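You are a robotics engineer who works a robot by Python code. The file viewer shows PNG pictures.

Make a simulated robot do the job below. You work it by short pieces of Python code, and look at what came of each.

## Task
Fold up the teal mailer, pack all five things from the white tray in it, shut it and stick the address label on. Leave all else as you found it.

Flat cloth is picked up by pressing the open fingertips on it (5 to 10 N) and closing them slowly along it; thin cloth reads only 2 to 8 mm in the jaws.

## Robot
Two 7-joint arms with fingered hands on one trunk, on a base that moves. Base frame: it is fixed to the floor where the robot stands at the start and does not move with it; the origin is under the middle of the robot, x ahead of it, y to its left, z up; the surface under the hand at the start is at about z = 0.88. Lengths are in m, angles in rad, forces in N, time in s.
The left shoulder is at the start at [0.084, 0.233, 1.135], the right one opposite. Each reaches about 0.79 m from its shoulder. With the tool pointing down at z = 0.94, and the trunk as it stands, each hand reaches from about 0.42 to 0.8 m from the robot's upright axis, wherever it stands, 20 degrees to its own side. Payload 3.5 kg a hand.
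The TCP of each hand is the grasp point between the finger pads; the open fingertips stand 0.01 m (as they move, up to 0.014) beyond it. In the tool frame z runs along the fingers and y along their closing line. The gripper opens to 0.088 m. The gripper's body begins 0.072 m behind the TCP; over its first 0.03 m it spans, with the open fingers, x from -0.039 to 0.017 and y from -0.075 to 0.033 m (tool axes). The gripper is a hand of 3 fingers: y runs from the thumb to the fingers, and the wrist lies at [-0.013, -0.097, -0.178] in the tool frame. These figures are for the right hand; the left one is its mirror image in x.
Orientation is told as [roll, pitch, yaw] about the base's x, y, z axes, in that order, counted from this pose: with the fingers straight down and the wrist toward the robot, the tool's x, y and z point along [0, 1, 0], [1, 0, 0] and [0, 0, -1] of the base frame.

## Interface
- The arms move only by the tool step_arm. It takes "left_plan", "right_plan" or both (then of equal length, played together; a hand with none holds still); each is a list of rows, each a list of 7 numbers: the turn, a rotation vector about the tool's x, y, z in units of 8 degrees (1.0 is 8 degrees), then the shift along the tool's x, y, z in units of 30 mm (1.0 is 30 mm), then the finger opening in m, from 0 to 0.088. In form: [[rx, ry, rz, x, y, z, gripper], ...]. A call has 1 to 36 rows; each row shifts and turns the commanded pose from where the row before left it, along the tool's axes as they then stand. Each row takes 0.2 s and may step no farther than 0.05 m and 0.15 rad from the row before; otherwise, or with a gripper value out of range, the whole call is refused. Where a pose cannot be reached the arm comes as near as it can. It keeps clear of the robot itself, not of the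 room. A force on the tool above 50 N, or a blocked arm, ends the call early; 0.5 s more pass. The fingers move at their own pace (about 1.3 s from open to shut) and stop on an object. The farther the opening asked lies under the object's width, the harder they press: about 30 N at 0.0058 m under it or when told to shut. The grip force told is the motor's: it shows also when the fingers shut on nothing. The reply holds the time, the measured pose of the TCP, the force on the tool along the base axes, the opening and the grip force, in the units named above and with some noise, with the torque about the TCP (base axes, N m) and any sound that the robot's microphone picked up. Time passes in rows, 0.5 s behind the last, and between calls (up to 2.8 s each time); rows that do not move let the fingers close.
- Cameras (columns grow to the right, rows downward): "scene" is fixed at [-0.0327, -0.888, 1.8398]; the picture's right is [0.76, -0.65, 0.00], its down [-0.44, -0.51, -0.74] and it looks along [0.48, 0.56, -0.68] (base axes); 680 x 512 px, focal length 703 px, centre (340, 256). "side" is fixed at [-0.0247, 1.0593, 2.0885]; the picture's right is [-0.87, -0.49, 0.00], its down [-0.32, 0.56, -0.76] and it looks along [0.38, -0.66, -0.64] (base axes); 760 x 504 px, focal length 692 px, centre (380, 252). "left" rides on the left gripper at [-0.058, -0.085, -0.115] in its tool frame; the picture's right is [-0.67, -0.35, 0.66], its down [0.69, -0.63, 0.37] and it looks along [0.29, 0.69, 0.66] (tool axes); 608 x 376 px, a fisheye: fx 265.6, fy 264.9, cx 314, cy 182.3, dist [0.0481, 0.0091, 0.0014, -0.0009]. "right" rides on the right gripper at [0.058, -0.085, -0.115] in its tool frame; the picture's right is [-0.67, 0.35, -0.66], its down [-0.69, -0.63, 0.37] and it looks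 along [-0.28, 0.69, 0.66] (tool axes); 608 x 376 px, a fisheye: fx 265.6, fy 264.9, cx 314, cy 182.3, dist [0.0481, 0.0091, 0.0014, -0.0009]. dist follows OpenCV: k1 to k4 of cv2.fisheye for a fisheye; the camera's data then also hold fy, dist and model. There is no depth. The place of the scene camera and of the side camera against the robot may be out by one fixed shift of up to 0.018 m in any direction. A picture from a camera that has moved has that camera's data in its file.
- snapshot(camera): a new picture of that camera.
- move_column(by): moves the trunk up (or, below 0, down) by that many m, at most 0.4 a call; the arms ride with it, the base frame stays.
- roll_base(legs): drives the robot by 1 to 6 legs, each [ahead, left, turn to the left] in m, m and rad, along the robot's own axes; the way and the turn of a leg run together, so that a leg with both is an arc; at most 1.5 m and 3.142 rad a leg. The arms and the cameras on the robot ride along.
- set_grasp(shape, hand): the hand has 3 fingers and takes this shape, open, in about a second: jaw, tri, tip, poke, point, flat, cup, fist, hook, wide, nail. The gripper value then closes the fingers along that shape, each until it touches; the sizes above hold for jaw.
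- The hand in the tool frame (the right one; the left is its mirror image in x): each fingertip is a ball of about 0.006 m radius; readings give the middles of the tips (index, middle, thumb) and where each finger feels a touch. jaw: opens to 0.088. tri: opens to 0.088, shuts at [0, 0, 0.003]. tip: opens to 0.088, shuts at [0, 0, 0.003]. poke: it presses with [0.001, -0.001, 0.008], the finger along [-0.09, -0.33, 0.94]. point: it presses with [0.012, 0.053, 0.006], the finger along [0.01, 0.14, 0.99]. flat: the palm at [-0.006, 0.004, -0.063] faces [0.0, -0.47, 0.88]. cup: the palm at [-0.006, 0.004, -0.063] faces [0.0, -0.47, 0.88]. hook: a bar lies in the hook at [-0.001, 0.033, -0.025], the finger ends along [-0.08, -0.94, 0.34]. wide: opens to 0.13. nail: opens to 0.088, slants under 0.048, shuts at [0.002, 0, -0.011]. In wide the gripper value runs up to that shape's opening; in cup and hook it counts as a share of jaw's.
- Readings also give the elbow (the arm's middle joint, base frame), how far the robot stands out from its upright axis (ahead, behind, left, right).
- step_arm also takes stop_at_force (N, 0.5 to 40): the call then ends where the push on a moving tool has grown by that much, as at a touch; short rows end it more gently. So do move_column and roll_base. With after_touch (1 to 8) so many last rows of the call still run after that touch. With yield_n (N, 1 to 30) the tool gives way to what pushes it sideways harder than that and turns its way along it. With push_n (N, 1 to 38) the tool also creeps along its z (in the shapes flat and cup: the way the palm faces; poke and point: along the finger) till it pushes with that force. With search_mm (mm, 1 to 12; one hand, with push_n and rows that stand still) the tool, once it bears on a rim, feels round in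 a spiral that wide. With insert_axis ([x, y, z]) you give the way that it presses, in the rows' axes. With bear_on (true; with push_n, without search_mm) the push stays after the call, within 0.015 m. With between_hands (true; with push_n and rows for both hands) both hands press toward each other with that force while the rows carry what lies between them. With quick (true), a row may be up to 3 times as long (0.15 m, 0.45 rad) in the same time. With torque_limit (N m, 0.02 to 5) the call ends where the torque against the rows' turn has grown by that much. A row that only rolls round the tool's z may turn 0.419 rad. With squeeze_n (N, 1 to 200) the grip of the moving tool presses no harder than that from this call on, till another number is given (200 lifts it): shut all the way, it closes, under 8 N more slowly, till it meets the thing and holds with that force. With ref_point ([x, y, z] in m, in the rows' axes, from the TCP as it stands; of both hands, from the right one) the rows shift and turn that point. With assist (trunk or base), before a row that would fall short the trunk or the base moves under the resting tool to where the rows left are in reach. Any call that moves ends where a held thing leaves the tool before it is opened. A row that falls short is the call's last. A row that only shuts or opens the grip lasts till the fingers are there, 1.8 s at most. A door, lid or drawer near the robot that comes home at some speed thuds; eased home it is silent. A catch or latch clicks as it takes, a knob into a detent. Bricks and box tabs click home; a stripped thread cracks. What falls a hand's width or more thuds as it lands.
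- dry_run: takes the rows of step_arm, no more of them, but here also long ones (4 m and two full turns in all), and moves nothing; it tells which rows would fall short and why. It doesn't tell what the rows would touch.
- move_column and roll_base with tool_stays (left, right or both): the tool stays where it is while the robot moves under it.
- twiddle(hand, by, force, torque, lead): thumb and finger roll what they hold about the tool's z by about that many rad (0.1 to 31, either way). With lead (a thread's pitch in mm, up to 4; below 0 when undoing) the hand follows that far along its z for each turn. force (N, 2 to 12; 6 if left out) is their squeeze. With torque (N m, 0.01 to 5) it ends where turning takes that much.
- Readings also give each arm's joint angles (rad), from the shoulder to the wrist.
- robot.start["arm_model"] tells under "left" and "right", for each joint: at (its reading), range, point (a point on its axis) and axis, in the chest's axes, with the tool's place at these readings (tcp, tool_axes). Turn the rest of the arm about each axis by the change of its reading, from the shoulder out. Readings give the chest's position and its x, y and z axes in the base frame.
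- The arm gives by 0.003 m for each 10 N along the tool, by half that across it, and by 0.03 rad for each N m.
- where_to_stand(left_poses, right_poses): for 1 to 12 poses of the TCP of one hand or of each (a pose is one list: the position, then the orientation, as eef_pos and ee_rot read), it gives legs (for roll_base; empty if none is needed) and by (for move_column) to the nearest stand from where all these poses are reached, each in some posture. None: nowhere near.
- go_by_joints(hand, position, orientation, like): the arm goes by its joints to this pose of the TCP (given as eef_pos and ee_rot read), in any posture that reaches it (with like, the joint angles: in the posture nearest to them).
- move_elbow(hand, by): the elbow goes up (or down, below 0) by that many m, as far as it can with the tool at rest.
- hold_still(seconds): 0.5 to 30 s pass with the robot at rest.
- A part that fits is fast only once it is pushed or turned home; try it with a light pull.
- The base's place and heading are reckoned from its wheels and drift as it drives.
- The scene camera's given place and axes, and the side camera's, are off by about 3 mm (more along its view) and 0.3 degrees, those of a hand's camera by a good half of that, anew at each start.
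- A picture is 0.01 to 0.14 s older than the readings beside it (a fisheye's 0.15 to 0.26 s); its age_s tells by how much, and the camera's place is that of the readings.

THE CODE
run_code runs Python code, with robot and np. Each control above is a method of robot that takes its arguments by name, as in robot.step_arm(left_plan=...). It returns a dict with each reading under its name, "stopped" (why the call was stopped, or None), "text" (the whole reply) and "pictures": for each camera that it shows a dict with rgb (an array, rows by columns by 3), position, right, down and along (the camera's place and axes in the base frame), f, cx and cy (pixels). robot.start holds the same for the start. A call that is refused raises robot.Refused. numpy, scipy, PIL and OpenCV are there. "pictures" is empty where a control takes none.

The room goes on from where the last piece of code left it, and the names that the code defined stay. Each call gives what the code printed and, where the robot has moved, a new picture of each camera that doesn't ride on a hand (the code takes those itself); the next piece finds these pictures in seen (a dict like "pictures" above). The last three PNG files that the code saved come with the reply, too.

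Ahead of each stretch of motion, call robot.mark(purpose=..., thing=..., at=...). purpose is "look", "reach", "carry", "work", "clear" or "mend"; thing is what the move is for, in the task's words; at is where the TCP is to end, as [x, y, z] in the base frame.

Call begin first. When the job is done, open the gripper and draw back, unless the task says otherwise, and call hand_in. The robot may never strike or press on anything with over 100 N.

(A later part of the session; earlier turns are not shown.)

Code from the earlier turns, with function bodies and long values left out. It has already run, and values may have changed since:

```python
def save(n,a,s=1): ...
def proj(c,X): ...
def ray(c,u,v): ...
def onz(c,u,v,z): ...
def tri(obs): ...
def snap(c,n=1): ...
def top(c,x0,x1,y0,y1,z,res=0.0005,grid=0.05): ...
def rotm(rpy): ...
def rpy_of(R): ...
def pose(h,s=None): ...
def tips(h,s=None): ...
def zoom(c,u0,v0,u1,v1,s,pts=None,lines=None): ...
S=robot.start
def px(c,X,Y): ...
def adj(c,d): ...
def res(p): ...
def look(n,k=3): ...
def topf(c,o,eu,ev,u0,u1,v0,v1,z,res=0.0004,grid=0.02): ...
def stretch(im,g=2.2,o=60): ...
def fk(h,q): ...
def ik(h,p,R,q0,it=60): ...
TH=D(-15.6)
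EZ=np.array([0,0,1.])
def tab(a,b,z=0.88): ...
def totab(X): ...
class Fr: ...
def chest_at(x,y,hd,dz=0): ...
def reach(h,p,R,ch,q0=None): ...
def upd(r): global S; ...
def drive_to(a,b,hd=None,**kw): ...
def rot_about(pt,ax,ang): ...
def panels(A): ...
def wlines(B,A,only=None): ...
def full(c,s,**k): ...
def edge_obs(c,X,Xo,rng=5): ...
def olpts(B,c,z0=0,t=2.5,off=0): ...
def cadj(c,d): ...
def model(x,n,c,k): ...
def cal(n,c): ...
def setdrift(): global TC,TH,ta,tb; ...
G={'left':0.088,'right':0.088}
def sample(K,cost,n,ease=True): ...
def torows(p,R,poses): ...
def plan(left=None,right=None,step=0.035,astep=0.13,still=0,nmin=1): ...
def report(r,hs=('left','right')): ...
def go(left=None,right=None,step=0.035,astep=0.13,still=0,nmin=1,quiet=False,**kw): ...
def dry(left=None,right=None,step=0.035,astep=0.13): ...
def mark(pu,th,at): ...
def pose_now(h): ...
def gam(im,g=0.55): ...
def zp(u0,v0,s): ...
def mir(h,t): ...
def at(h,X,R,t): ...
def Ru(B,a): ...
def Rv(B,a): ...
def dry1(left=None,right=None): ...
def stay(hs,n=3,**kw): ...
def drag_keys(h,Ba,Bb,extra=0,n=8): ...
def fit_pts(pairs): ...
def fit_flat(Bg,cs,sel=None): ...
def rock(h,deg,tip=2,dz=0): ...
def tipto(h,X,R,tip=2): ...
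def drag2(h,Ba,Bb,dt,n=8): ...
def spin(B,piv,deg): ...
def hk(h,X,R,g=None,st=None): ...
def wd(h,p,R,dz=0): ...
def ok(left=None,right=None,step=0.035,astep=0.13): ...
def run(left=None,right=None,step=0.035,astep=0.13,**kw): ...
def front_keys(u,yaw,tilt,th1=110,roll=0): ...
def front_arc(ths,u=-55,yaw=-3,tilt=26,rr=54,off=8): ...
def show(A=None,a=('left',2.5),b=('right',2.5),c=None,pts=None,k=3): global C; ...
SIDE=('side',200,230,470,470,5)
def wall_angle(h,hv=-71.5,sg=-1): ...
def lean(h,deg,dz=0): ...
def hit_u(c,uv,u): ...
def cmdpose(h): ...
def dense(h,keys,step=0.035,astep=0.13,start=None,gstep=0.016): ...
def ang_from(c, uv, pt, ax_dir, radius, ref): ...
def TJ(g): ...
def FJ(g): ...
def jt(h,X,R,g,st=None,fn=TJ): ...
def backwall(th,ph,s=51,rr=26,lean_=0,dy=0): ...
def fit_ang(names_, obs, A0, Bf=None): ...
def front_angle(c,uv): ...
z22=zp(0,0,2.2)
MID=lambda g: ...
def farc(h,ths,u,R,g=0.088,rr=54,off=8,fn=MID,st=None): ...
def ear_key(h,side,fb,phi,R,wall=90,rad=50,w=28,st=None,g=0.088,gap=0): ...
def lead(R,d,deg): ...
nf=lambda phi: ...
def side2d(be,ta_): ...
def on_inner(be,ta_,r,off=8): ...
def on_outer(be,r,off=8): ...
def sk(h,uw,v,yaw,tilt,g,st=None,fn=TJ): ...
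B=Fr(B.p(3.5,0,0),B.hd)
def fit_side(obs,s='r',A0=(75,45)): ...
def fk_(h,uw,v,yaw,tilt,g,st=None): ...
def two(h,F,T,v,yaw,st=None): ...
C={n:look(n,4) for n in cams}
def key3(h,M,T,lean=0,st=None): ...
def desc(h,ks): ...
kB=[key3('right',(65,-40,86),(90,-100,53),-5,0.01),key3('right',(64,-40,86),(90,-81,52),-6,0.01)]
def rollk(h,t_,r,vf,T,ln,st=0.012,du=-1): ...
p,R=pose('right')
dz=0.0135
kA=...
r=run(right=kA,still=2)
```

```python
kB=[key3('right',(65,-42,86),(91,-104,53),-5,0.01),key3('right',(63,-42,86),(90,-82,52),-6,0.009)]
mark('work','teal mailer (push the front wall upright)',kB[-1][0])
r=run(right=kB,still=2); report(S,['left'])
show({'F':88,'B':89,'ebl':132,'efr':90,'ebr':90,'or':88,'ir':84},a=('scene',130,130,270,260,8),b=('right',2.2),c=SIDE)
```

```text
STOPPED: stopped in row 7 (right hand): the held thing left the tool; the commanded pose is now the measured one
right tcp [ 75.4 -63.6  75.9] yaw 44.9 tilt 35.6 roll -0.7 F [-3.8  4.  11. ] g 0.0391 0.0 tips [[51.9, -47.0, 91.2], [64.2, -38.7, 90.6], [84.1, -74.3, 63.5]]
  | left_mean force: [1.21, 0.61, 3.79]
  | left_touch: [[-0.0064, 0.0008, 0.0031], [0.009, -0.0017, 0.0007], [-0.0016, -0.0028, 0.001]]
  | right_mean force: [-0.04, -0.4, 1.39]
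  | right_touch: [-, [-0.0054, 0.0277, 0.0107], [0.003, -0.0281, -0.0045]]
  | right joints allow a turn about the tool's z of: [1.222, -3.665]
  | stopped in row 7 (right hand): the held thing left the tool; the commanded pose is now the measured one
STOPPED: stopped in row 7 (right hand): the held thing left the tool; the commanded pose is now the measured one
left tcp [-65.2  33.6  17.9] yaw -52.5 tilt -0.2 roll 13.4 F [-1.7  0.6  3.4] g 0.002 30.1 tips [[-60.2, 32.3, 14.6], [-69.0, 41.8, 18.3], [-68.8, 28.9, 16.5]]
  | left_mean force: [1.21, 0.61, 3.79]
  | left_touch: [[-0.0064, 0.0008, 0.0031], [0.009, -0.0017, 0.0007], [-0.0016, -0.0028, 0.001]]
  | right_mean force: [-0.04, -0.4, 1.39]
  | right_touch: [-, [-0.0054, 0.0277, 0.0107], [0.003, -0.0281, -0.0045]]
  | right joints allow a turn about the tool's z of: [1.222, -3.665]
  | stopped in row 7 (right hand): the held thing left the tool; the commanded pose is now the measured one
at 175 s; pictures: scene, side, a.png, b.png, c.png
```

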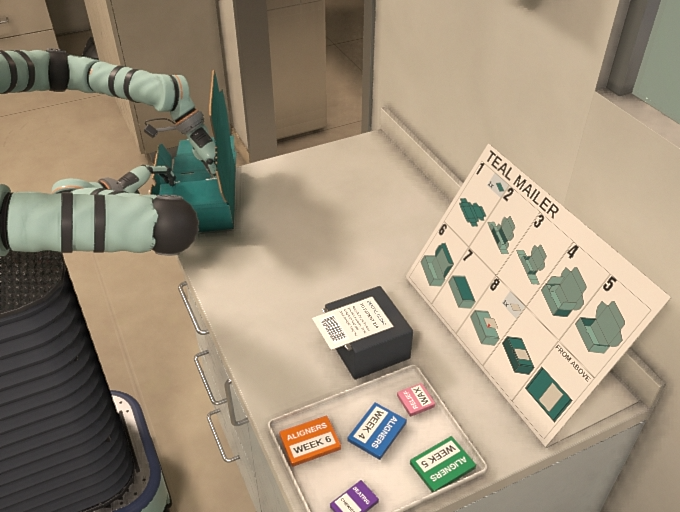

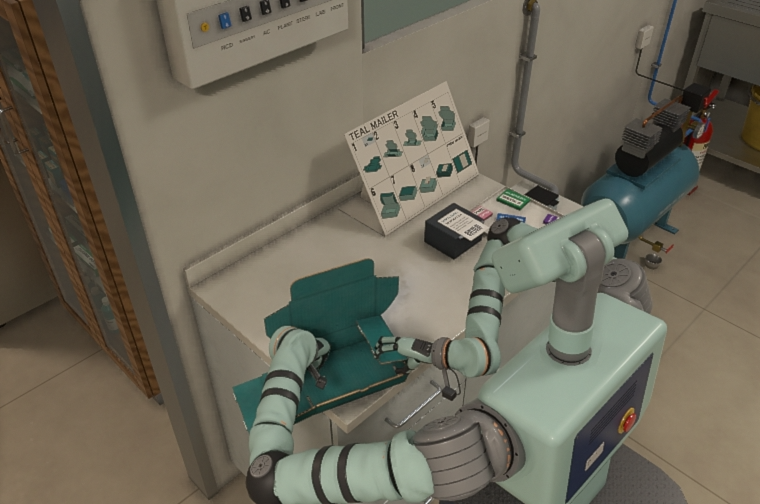

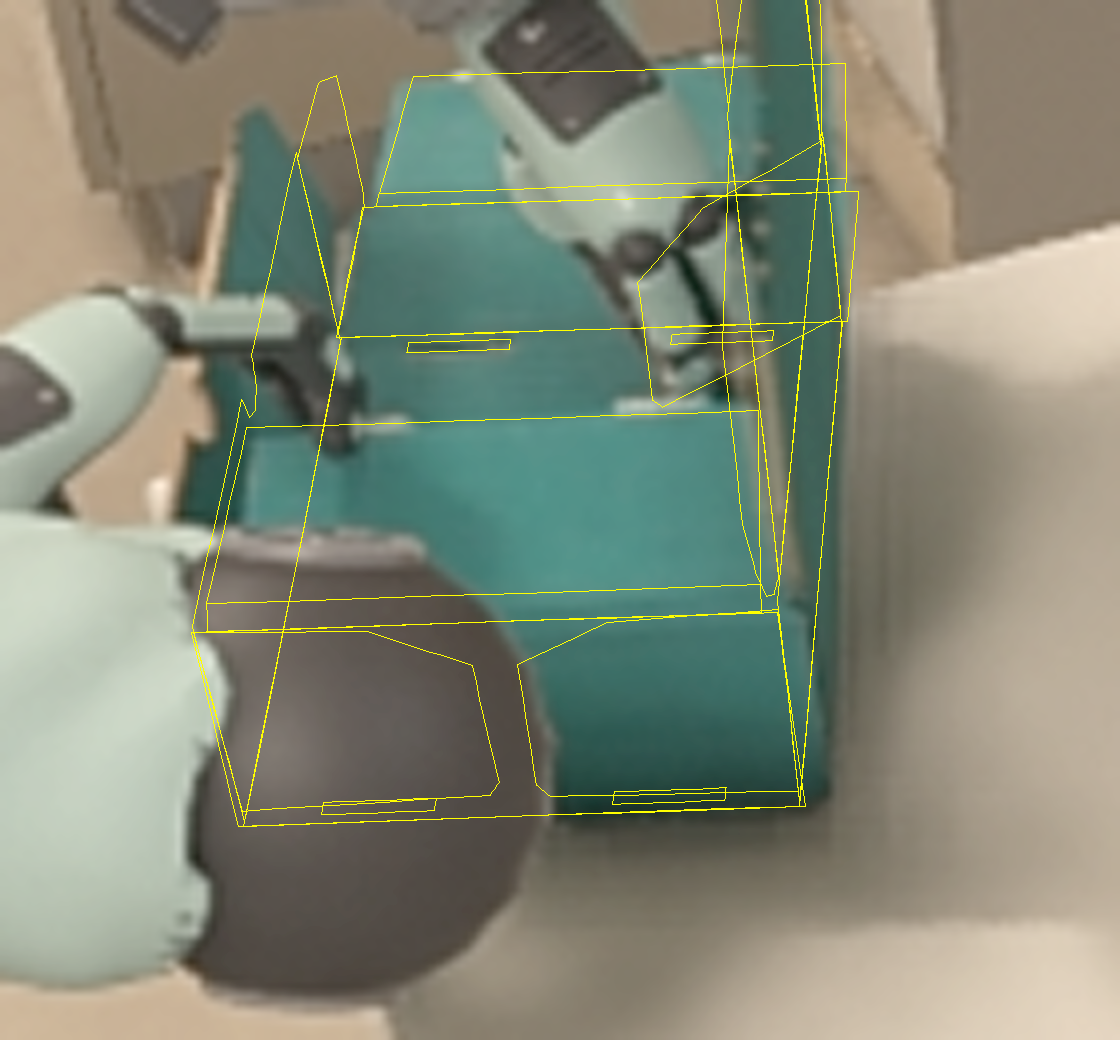

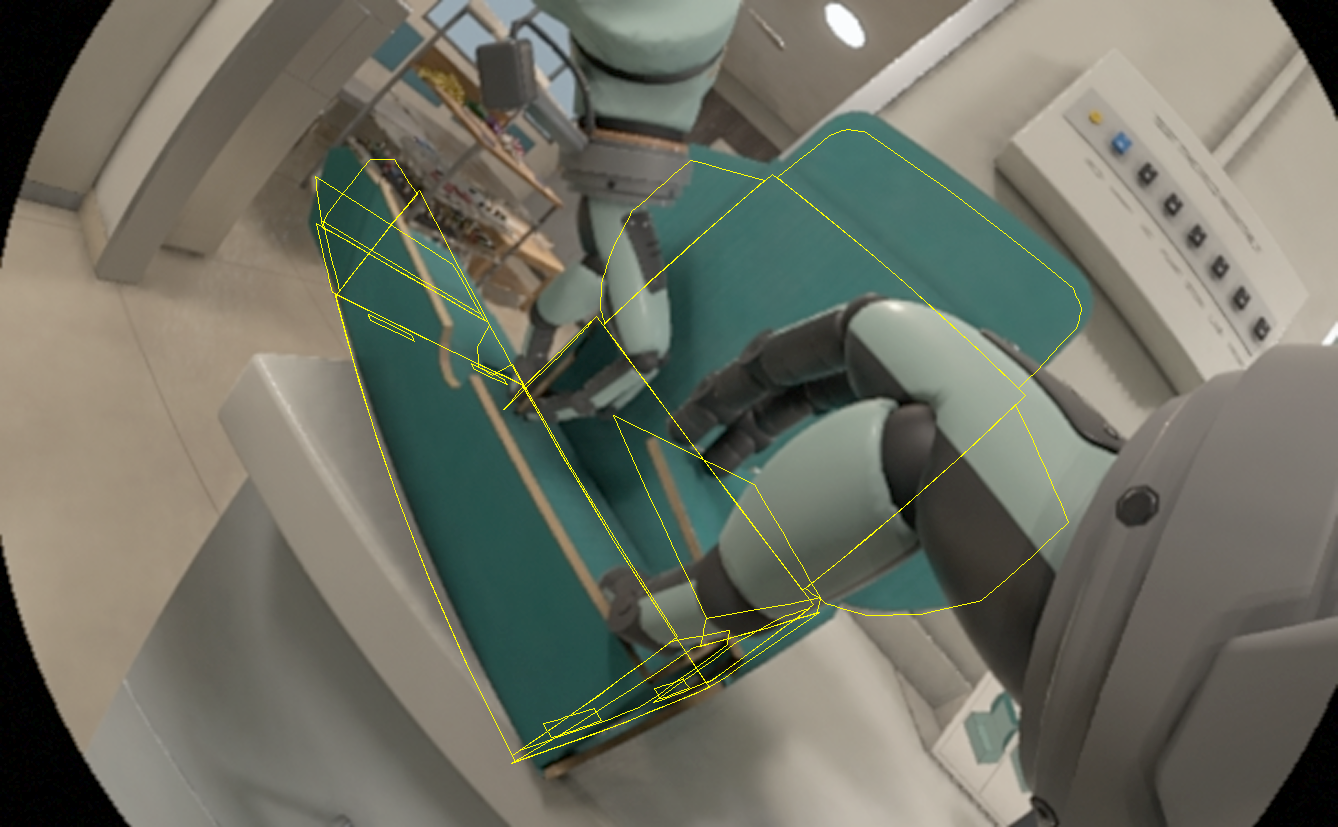

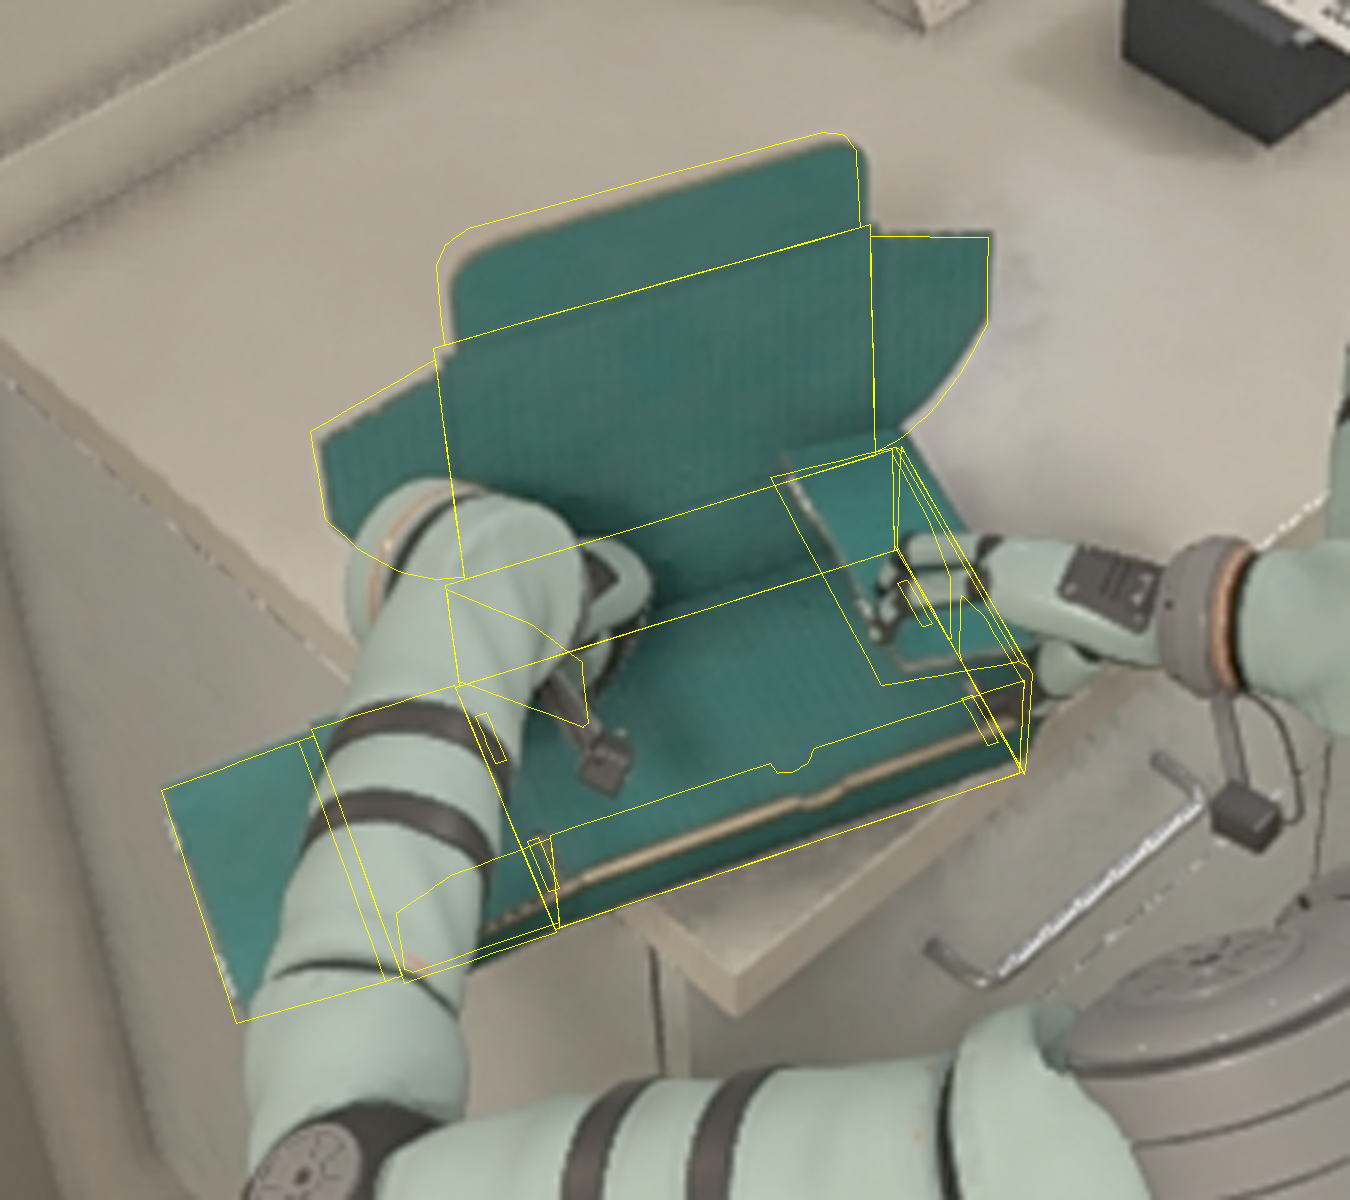

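```python
save('a.png',gam(full(C['left'],2.2,lines=wlines(B,{'F':66,'B':89,'ebl':132,'efr':90,'ebr':90,'or':84,'ir':88})),0.7))
save('b.png',gam(zoom(C['right'],200,150,400,376,5),0.6))
```

```text
at 175 s; pictures: a.png, b.png
```

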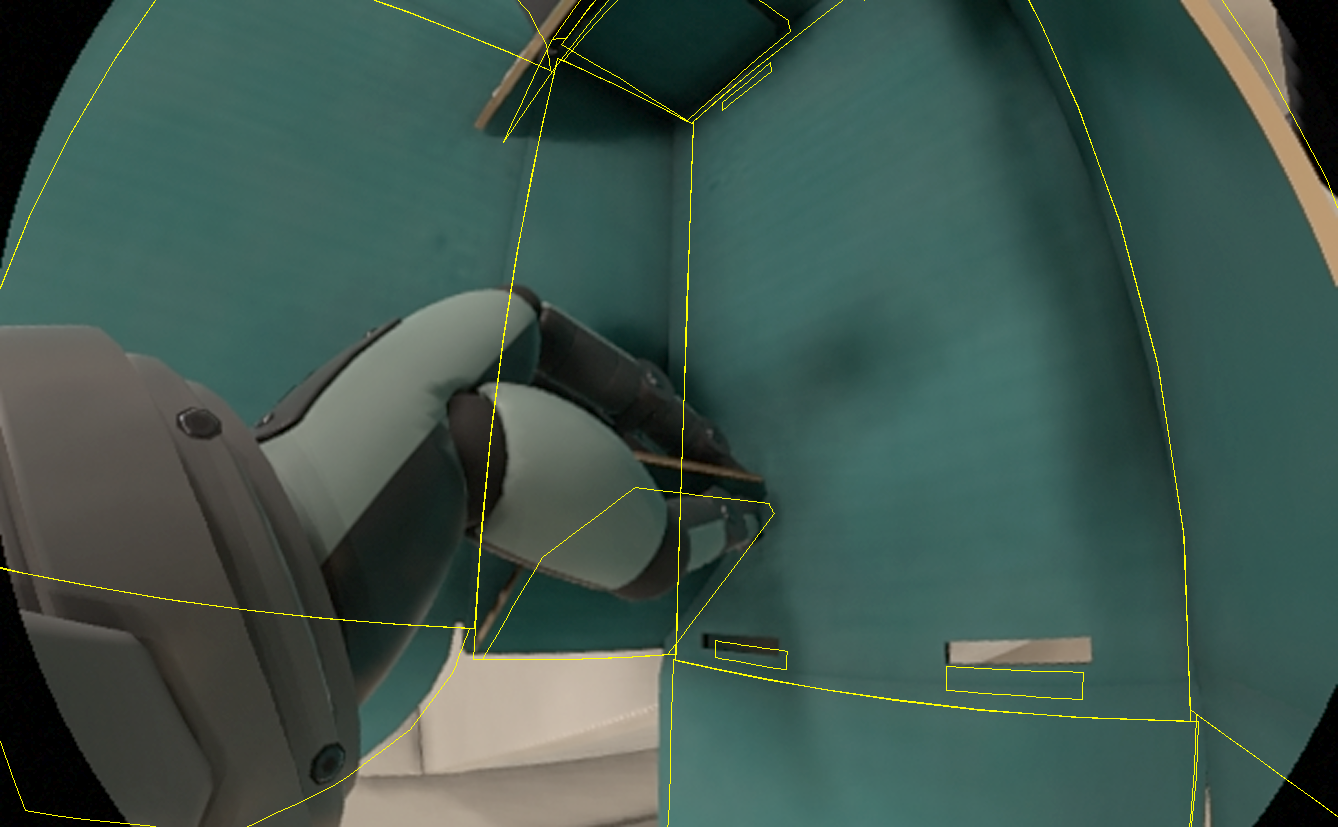

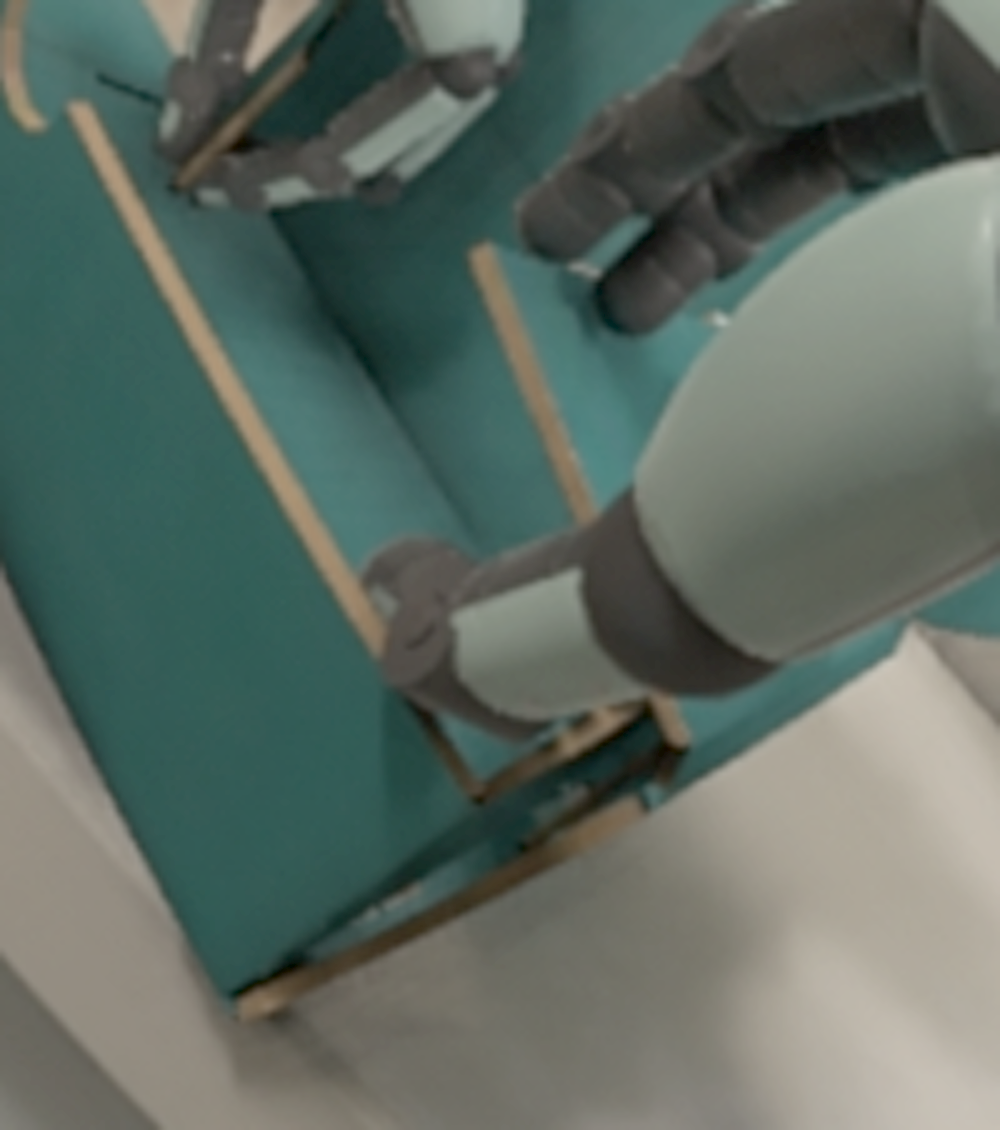

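```python
G['right']=S['right_grip_width']+0.003
ks=[key3('right',(64,-39,88),(86,-76,71),-5,0.007),key3('right',(64,-39,86),(94,-96,69),-5,0.012),key3('right',(64,-39,86),(98,-112,62),-5,0.012),key3('right',(64,-39,86),(95,-111,44),-5,0.012)]
desc('right',ks)
mark('mend','teal mailer (thumb off the edge and down outside the front wall)',ks[-1][0])
r=run(right=ks,still=2); report(S,['left'])
show({'F':66,'B':89,'ebl':132,'efr':90,'ebr':90,'or':86,'ir':86},a=('left',2.2),b=('right',2.2),c=('scene',130,130,270,260,8))
```

```text
[ 64. -39.  88.] [ 86. -76.  71.] g 0.033 yaw 43 tilt 22 roll 0 wd 0.297
[ 64. -39.  86.] [ 94. -96.  69.] g 0.054 yaw 36 tilt 15 roll 2 wd 0.302
[ 64. -39.  86.] [  98. -112.   62.] g 0.072 yaw 31 tilt 17 roll 3 wd 0.302
[ 64. -39.  86.] [  95. -111.   44.] g 0.076 yaw 30 tilt 29 roll 2 wd 0.309
right tcp [ 77.6 -80.6  66.5] yaw 30.0 tilt 28.1 roll 2.1 F [ 2.  -5.4  6.1] g 0.0739 0.1 tips [[53.2, -49.0, 84.5], [64.5, -40.7, 84.7], [103.0, -122.4, 41.2]]
  | left_mean force: [2.92, 0.71, 2.09]
  | left_touch: [[-0.0046, -0.0008, 0.0011], [0.0091, 0.0006, 0.0002], [-0.0005, -0.0041, 0.0022]]
  | right_mean force: [-4.22, 1.57, 5.54]
  | right_touch: [[0.0044, 0.0418, 0.0068], [-0.0075, 0.0451, 0.0091], [-0.0028, -0.0584, 0.0026]]
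  | right joints allow a turn about the tool's z of: [0.873, -3.316]
left tcp [-65.4  34.4  17.2] yaw -52.5 tilt -0.2 roll 13.5 F [-4.6  2.3  2.2] g 0.0025 29.4 tips [[-60.7, 31.8, 15.8], [-69.1, 43.1, 19.4], [-70.6, 30.2, 14.6]]
  | left_mean force: [2.92, 0.71, 2.09]
  | left_touch: [[-0.0046, -0.0008, 0.0011], [0.0091, 0.0006, 0.0002], [-0.0005, -0.0041, 0.0022]]
  | right_mean force: [-4.22, 1.57, 5.54]
  | right_touch: [[0.0044, 0.0418, 0.0068], [-0.0075, 0.0451, 0.0091], [-0.0028, -0.0584, 0.0026]]
  | right joints allow a turn about the tool's z of: [0.873, -3.316]
at 177 s; pictures: scene, side, a.png, b.png, c.png
```

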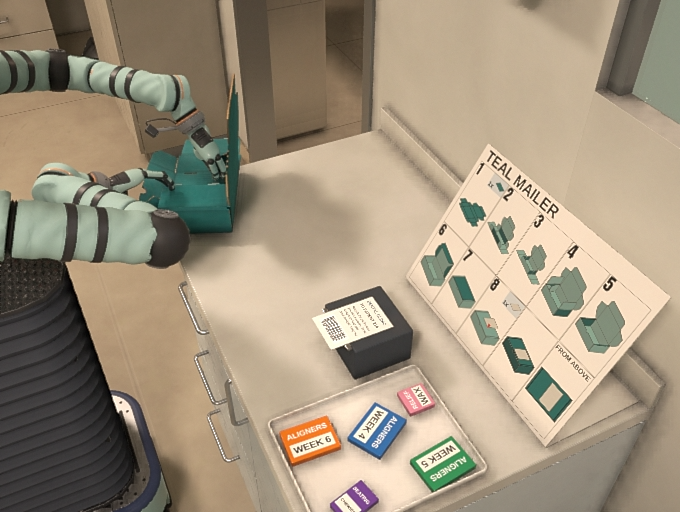

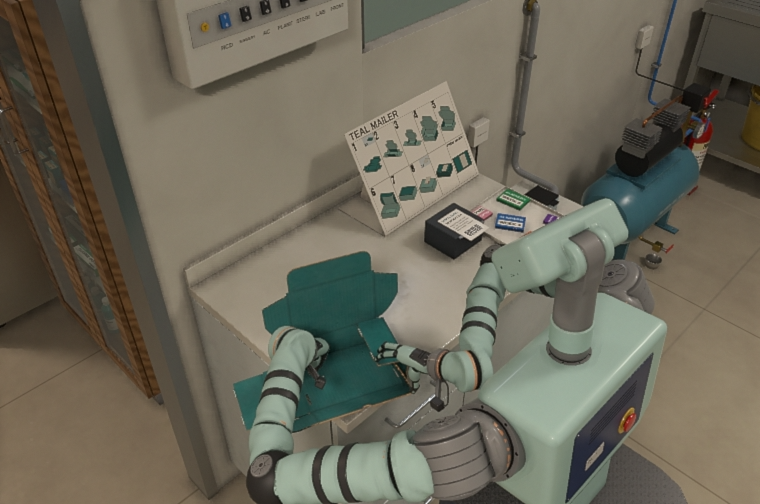

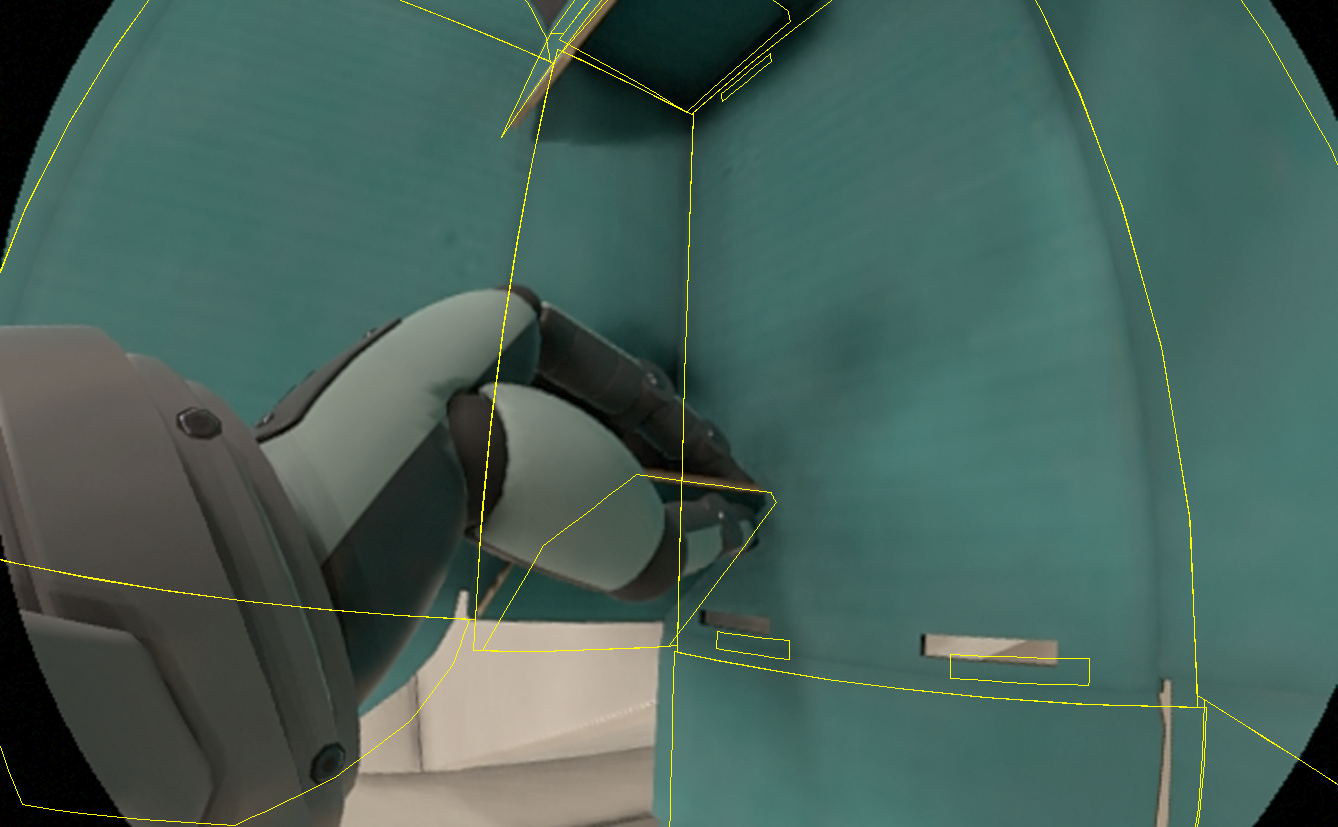

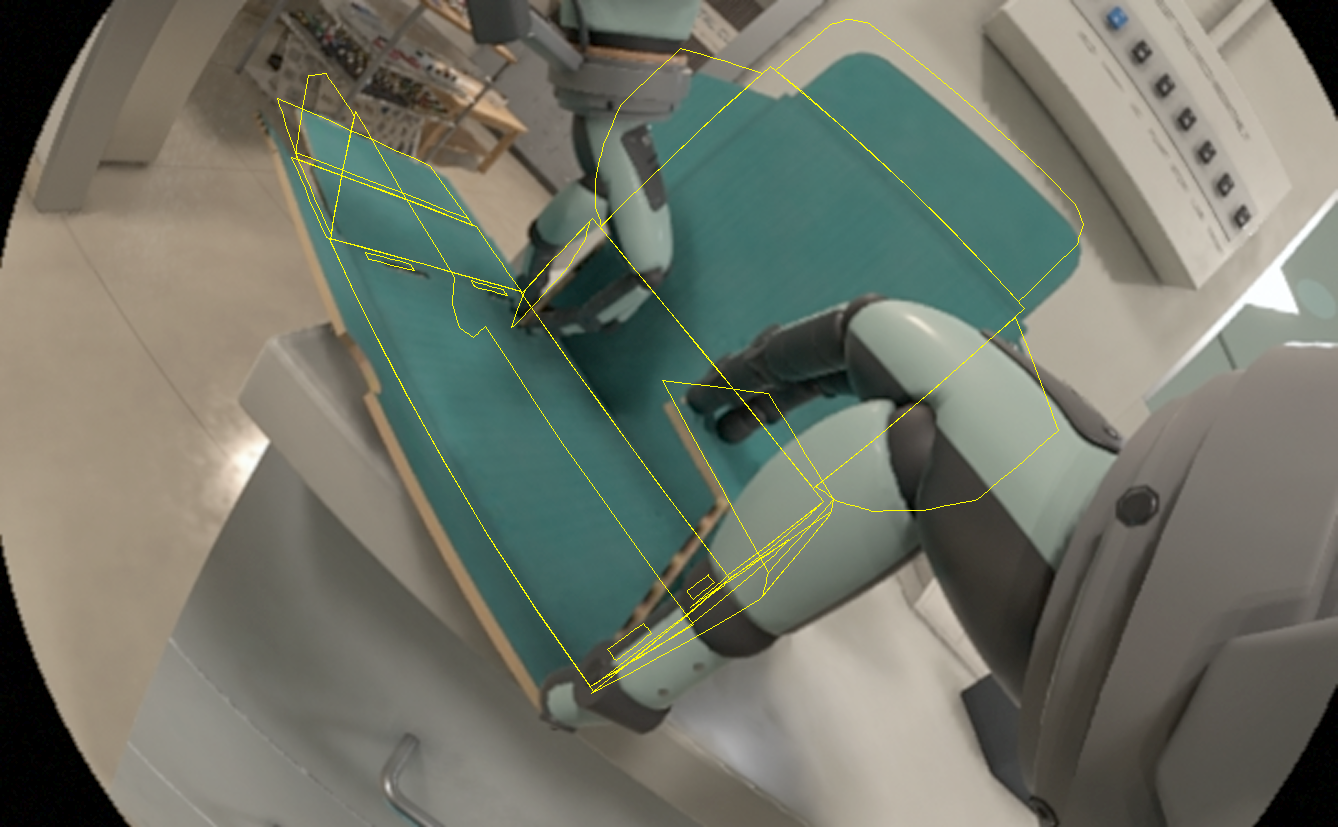

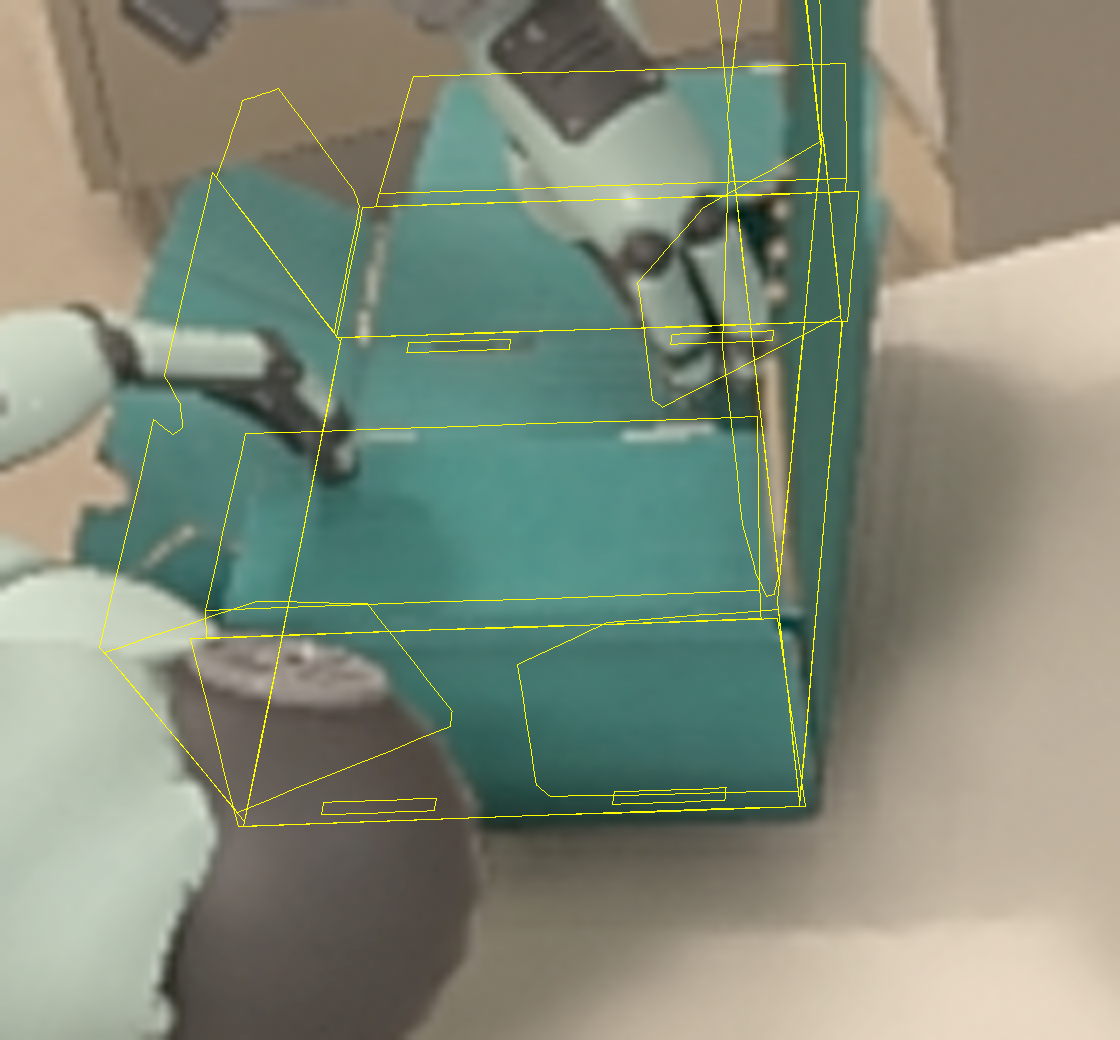

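```python
zc8=zp(130,130,8)
prs=[((-102,37.5),onz(C['left'],*z22(735,620),0.882)),((-102,-37.5),onz(C['left'],*z22(990,648),0.882)),((109.5,73),onz(C['scene'],*zc8(818,812),0.881))]
Bn,e=fit_pts(prs); print(e,totab(Bn.o),np.degrees(Bn.hd-TH),B.inv(Bn.o).round(1),np.degrees(Bn.hd-B.hd))
for a_,X in prs: print(a_,Bn.inv(X).round(1))
B=Bn; report(S)
print(front_angle(C['right'],z22(540,705)),front_angle(C['right'],z22(372,398)),front_angle(C['scene'],zc8(88,510)))
show({'F':37,'B':86,'ebl':132,'efr':120,'ebr':90,'or':84,'ir':90},a=('right',230,150,420,340,6),b=('right',2.2),c=('side',340,310,440,410,12))
```

```text
0.004306513518109956 [0.0893 0.099  0.88  ] -22.534671831052428 [2.9 5.4 0. ] -0.465124712396461
(-102, 37.5) [-98.8  39.    2. ]
(-102, -37.5) [-100.6  -37.7    2. ]
(109.5, 73) [105.   71.8   1. ]
left tcp [-68.6  28.4  17.2] yaw -52.0 tilt -0.2 roll 13.5 F [-4.7  2.3  2.2] g 0.0025 29.4 tips [[-63.8, 25.9, 15.8], [-72.3, 37.1, 19.4], [-73.6, 24.2, 14.6]]
right tcp [ 75.4 -85.4  66.5] yaw 30.5 tilt 28.1 roll 2.1 F [ 2.  -5.4  6.1] g 0.0739 0.1 tips [[50.8, -53.9, 84.5], [62.0, -45.5, 84.7], [101.1, -126.9, 41.2]]
  | left_mean force: [2.92, 0.71, 2.09]
  | left_touch: [[-0.0046, -0.0008, 0.0011], [0.0091, 0.0006, 0.0002], [-0.0005, -0.0041, 0.0022]]
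  | right_mean force: [-4.22, 1.57, 5.54]
  | right_touch: [[0.0044, 0.0418, 0.0068], [-0.0075, 0.0451, 0.0091], [-0.0028, -0.0584, 0.0026]]
  | right joints allow a turn about the tool's z of: [0.873, -3.316]
(np.float64(2.07842663965765), np.float64(28.75)) (np.float64(2.4394160388714687), np.float64(31.25)) (np.float64(0.034873187747373954), np.float64(2.25))
at 177 s; pictures: a.png, b.png, c.png
```

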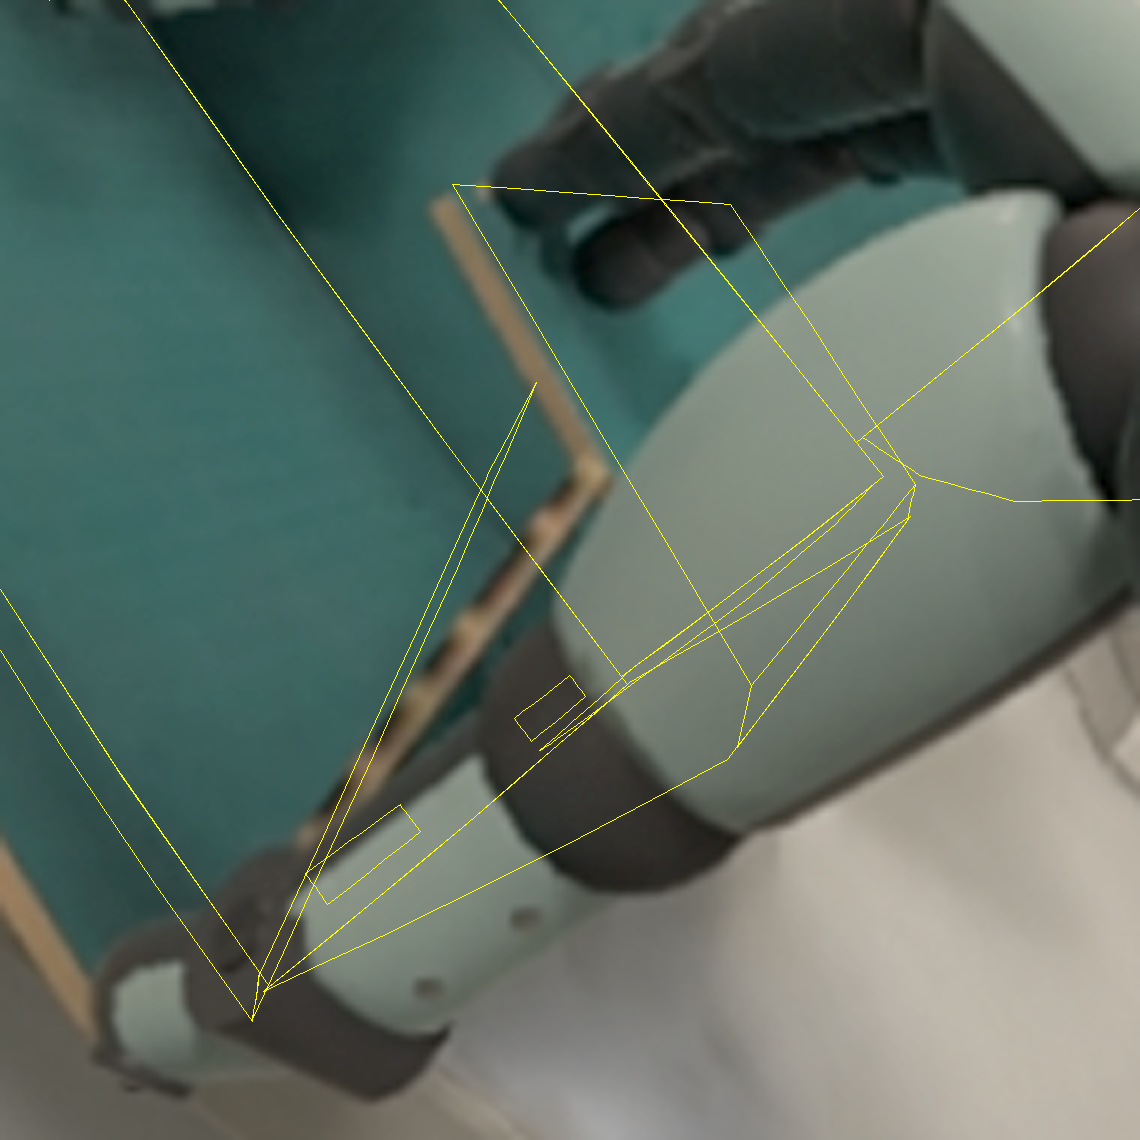

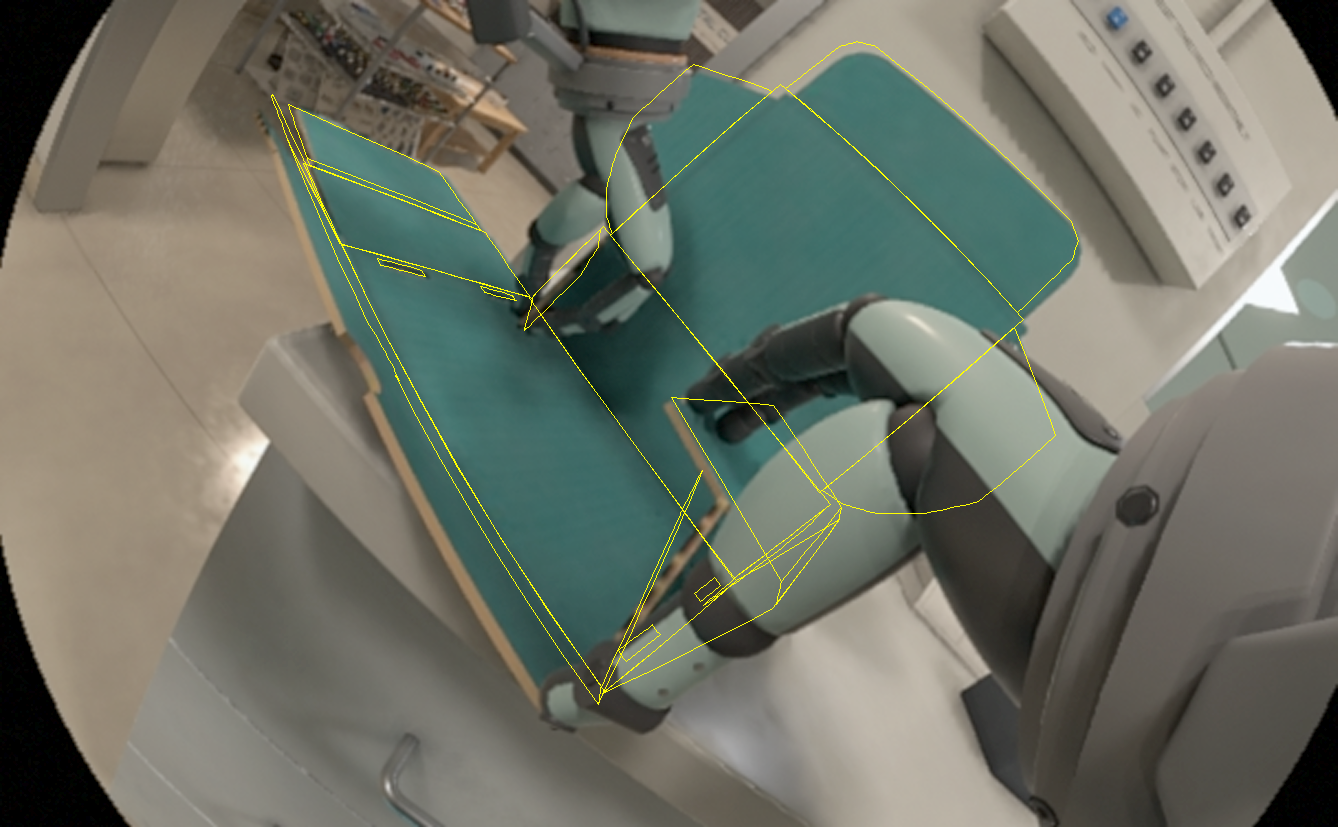

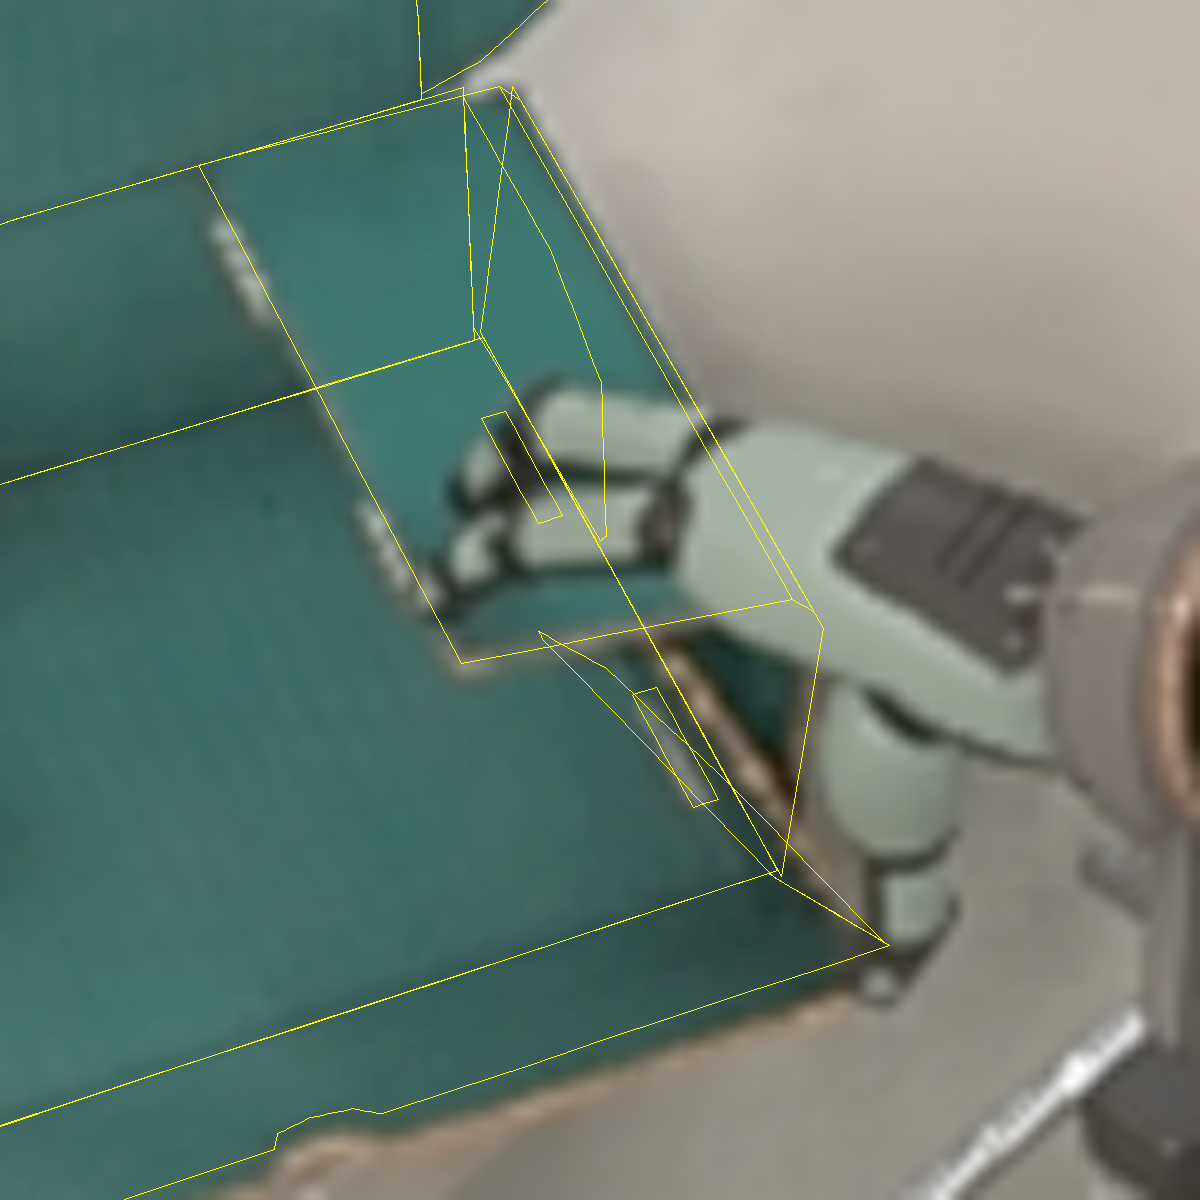

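```python
ks=[key3('right',(62,-45,86),(101,-128,56),-4,0.008),key3('right',(66,-45,96),(104,-126,76),-6,0.012),key3('right',(82,-45,112),(122,-124,88),-10,0.018),key3('right',(112,-45,120),(152,-120,92),-14,0.022),key3('right',(148,-45,113),(192,-112,85),-16,0.022),key3('right',(182,-48,100),(228,-108,72),-16,0.022)]
desc('right',ks)
mark('mend','teal mailer (let the side wall back)',ks[-1][0])
r=run(right=ks); report(S,['left'])
show({'F':33,'B':86,'ebl':132,'efr':75,'ebr':85,'or':45,'ir':45},a=('left',2.2),b=('right',2.2),c=SIDE)
```

```text
[ 62. -45.  86.] [ 101. -128.   56.] g 0.084 yaw 31 tilt 18 roll 2 wd 0.303
[ 66. -45.  96.] [ 104. -126.   76.] g 0.079 yaw 31 tilt 13 roll 4 wd 0.296
[ 82. -45. 112.] [ 122. -124.   88.] g 0.079 yaw 33 tilt 16 roll 8 wd 0.266
[112. -45. 120.] [ 152. -120.   92.] g 0.077 yaw 34 tilt 19 roll 11 wd 0.229
[148. -45. 113.] [ 192. -112.   85.] g 0.072 yaw 40 tilt 21 roll 11 wd 0.202
[182. -48. 100.] [ 228. -108.   72.] g 0.068 yaw 44 tilt 22 roll 10 wd 0.188
DRY: right hand would fall short: row 7, 8, 9, 10 (row 7: joint 4 at its end (1 is at the shoulder); short by 0.022 m and 0.052 rad; the last pose is in reach with the trunk moved by 0.05 m; with assist the robot looks for a place from which the rows are in reach)
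right fingertips at the last pose, as now bent (base frame): [[0.391, 0.128, 0.984], [0.394, 0.114, 0.982], [0.3, 0.111, 0.95]]
Traceback (most recent call last):
  File "code91", line 4, in <module>
    r=run(right=ks); report(S,['left'])
  File "code33", line 17, in run
    if not ok(left,right,step,astep): raise RuntimeError('not in reach')
                                      ^^^^^^^^^^^^^^^^^^^^^^^^^^^^^^^^^^
RuntimeError: not in reach
at 177 s; pictures: scene, side
```

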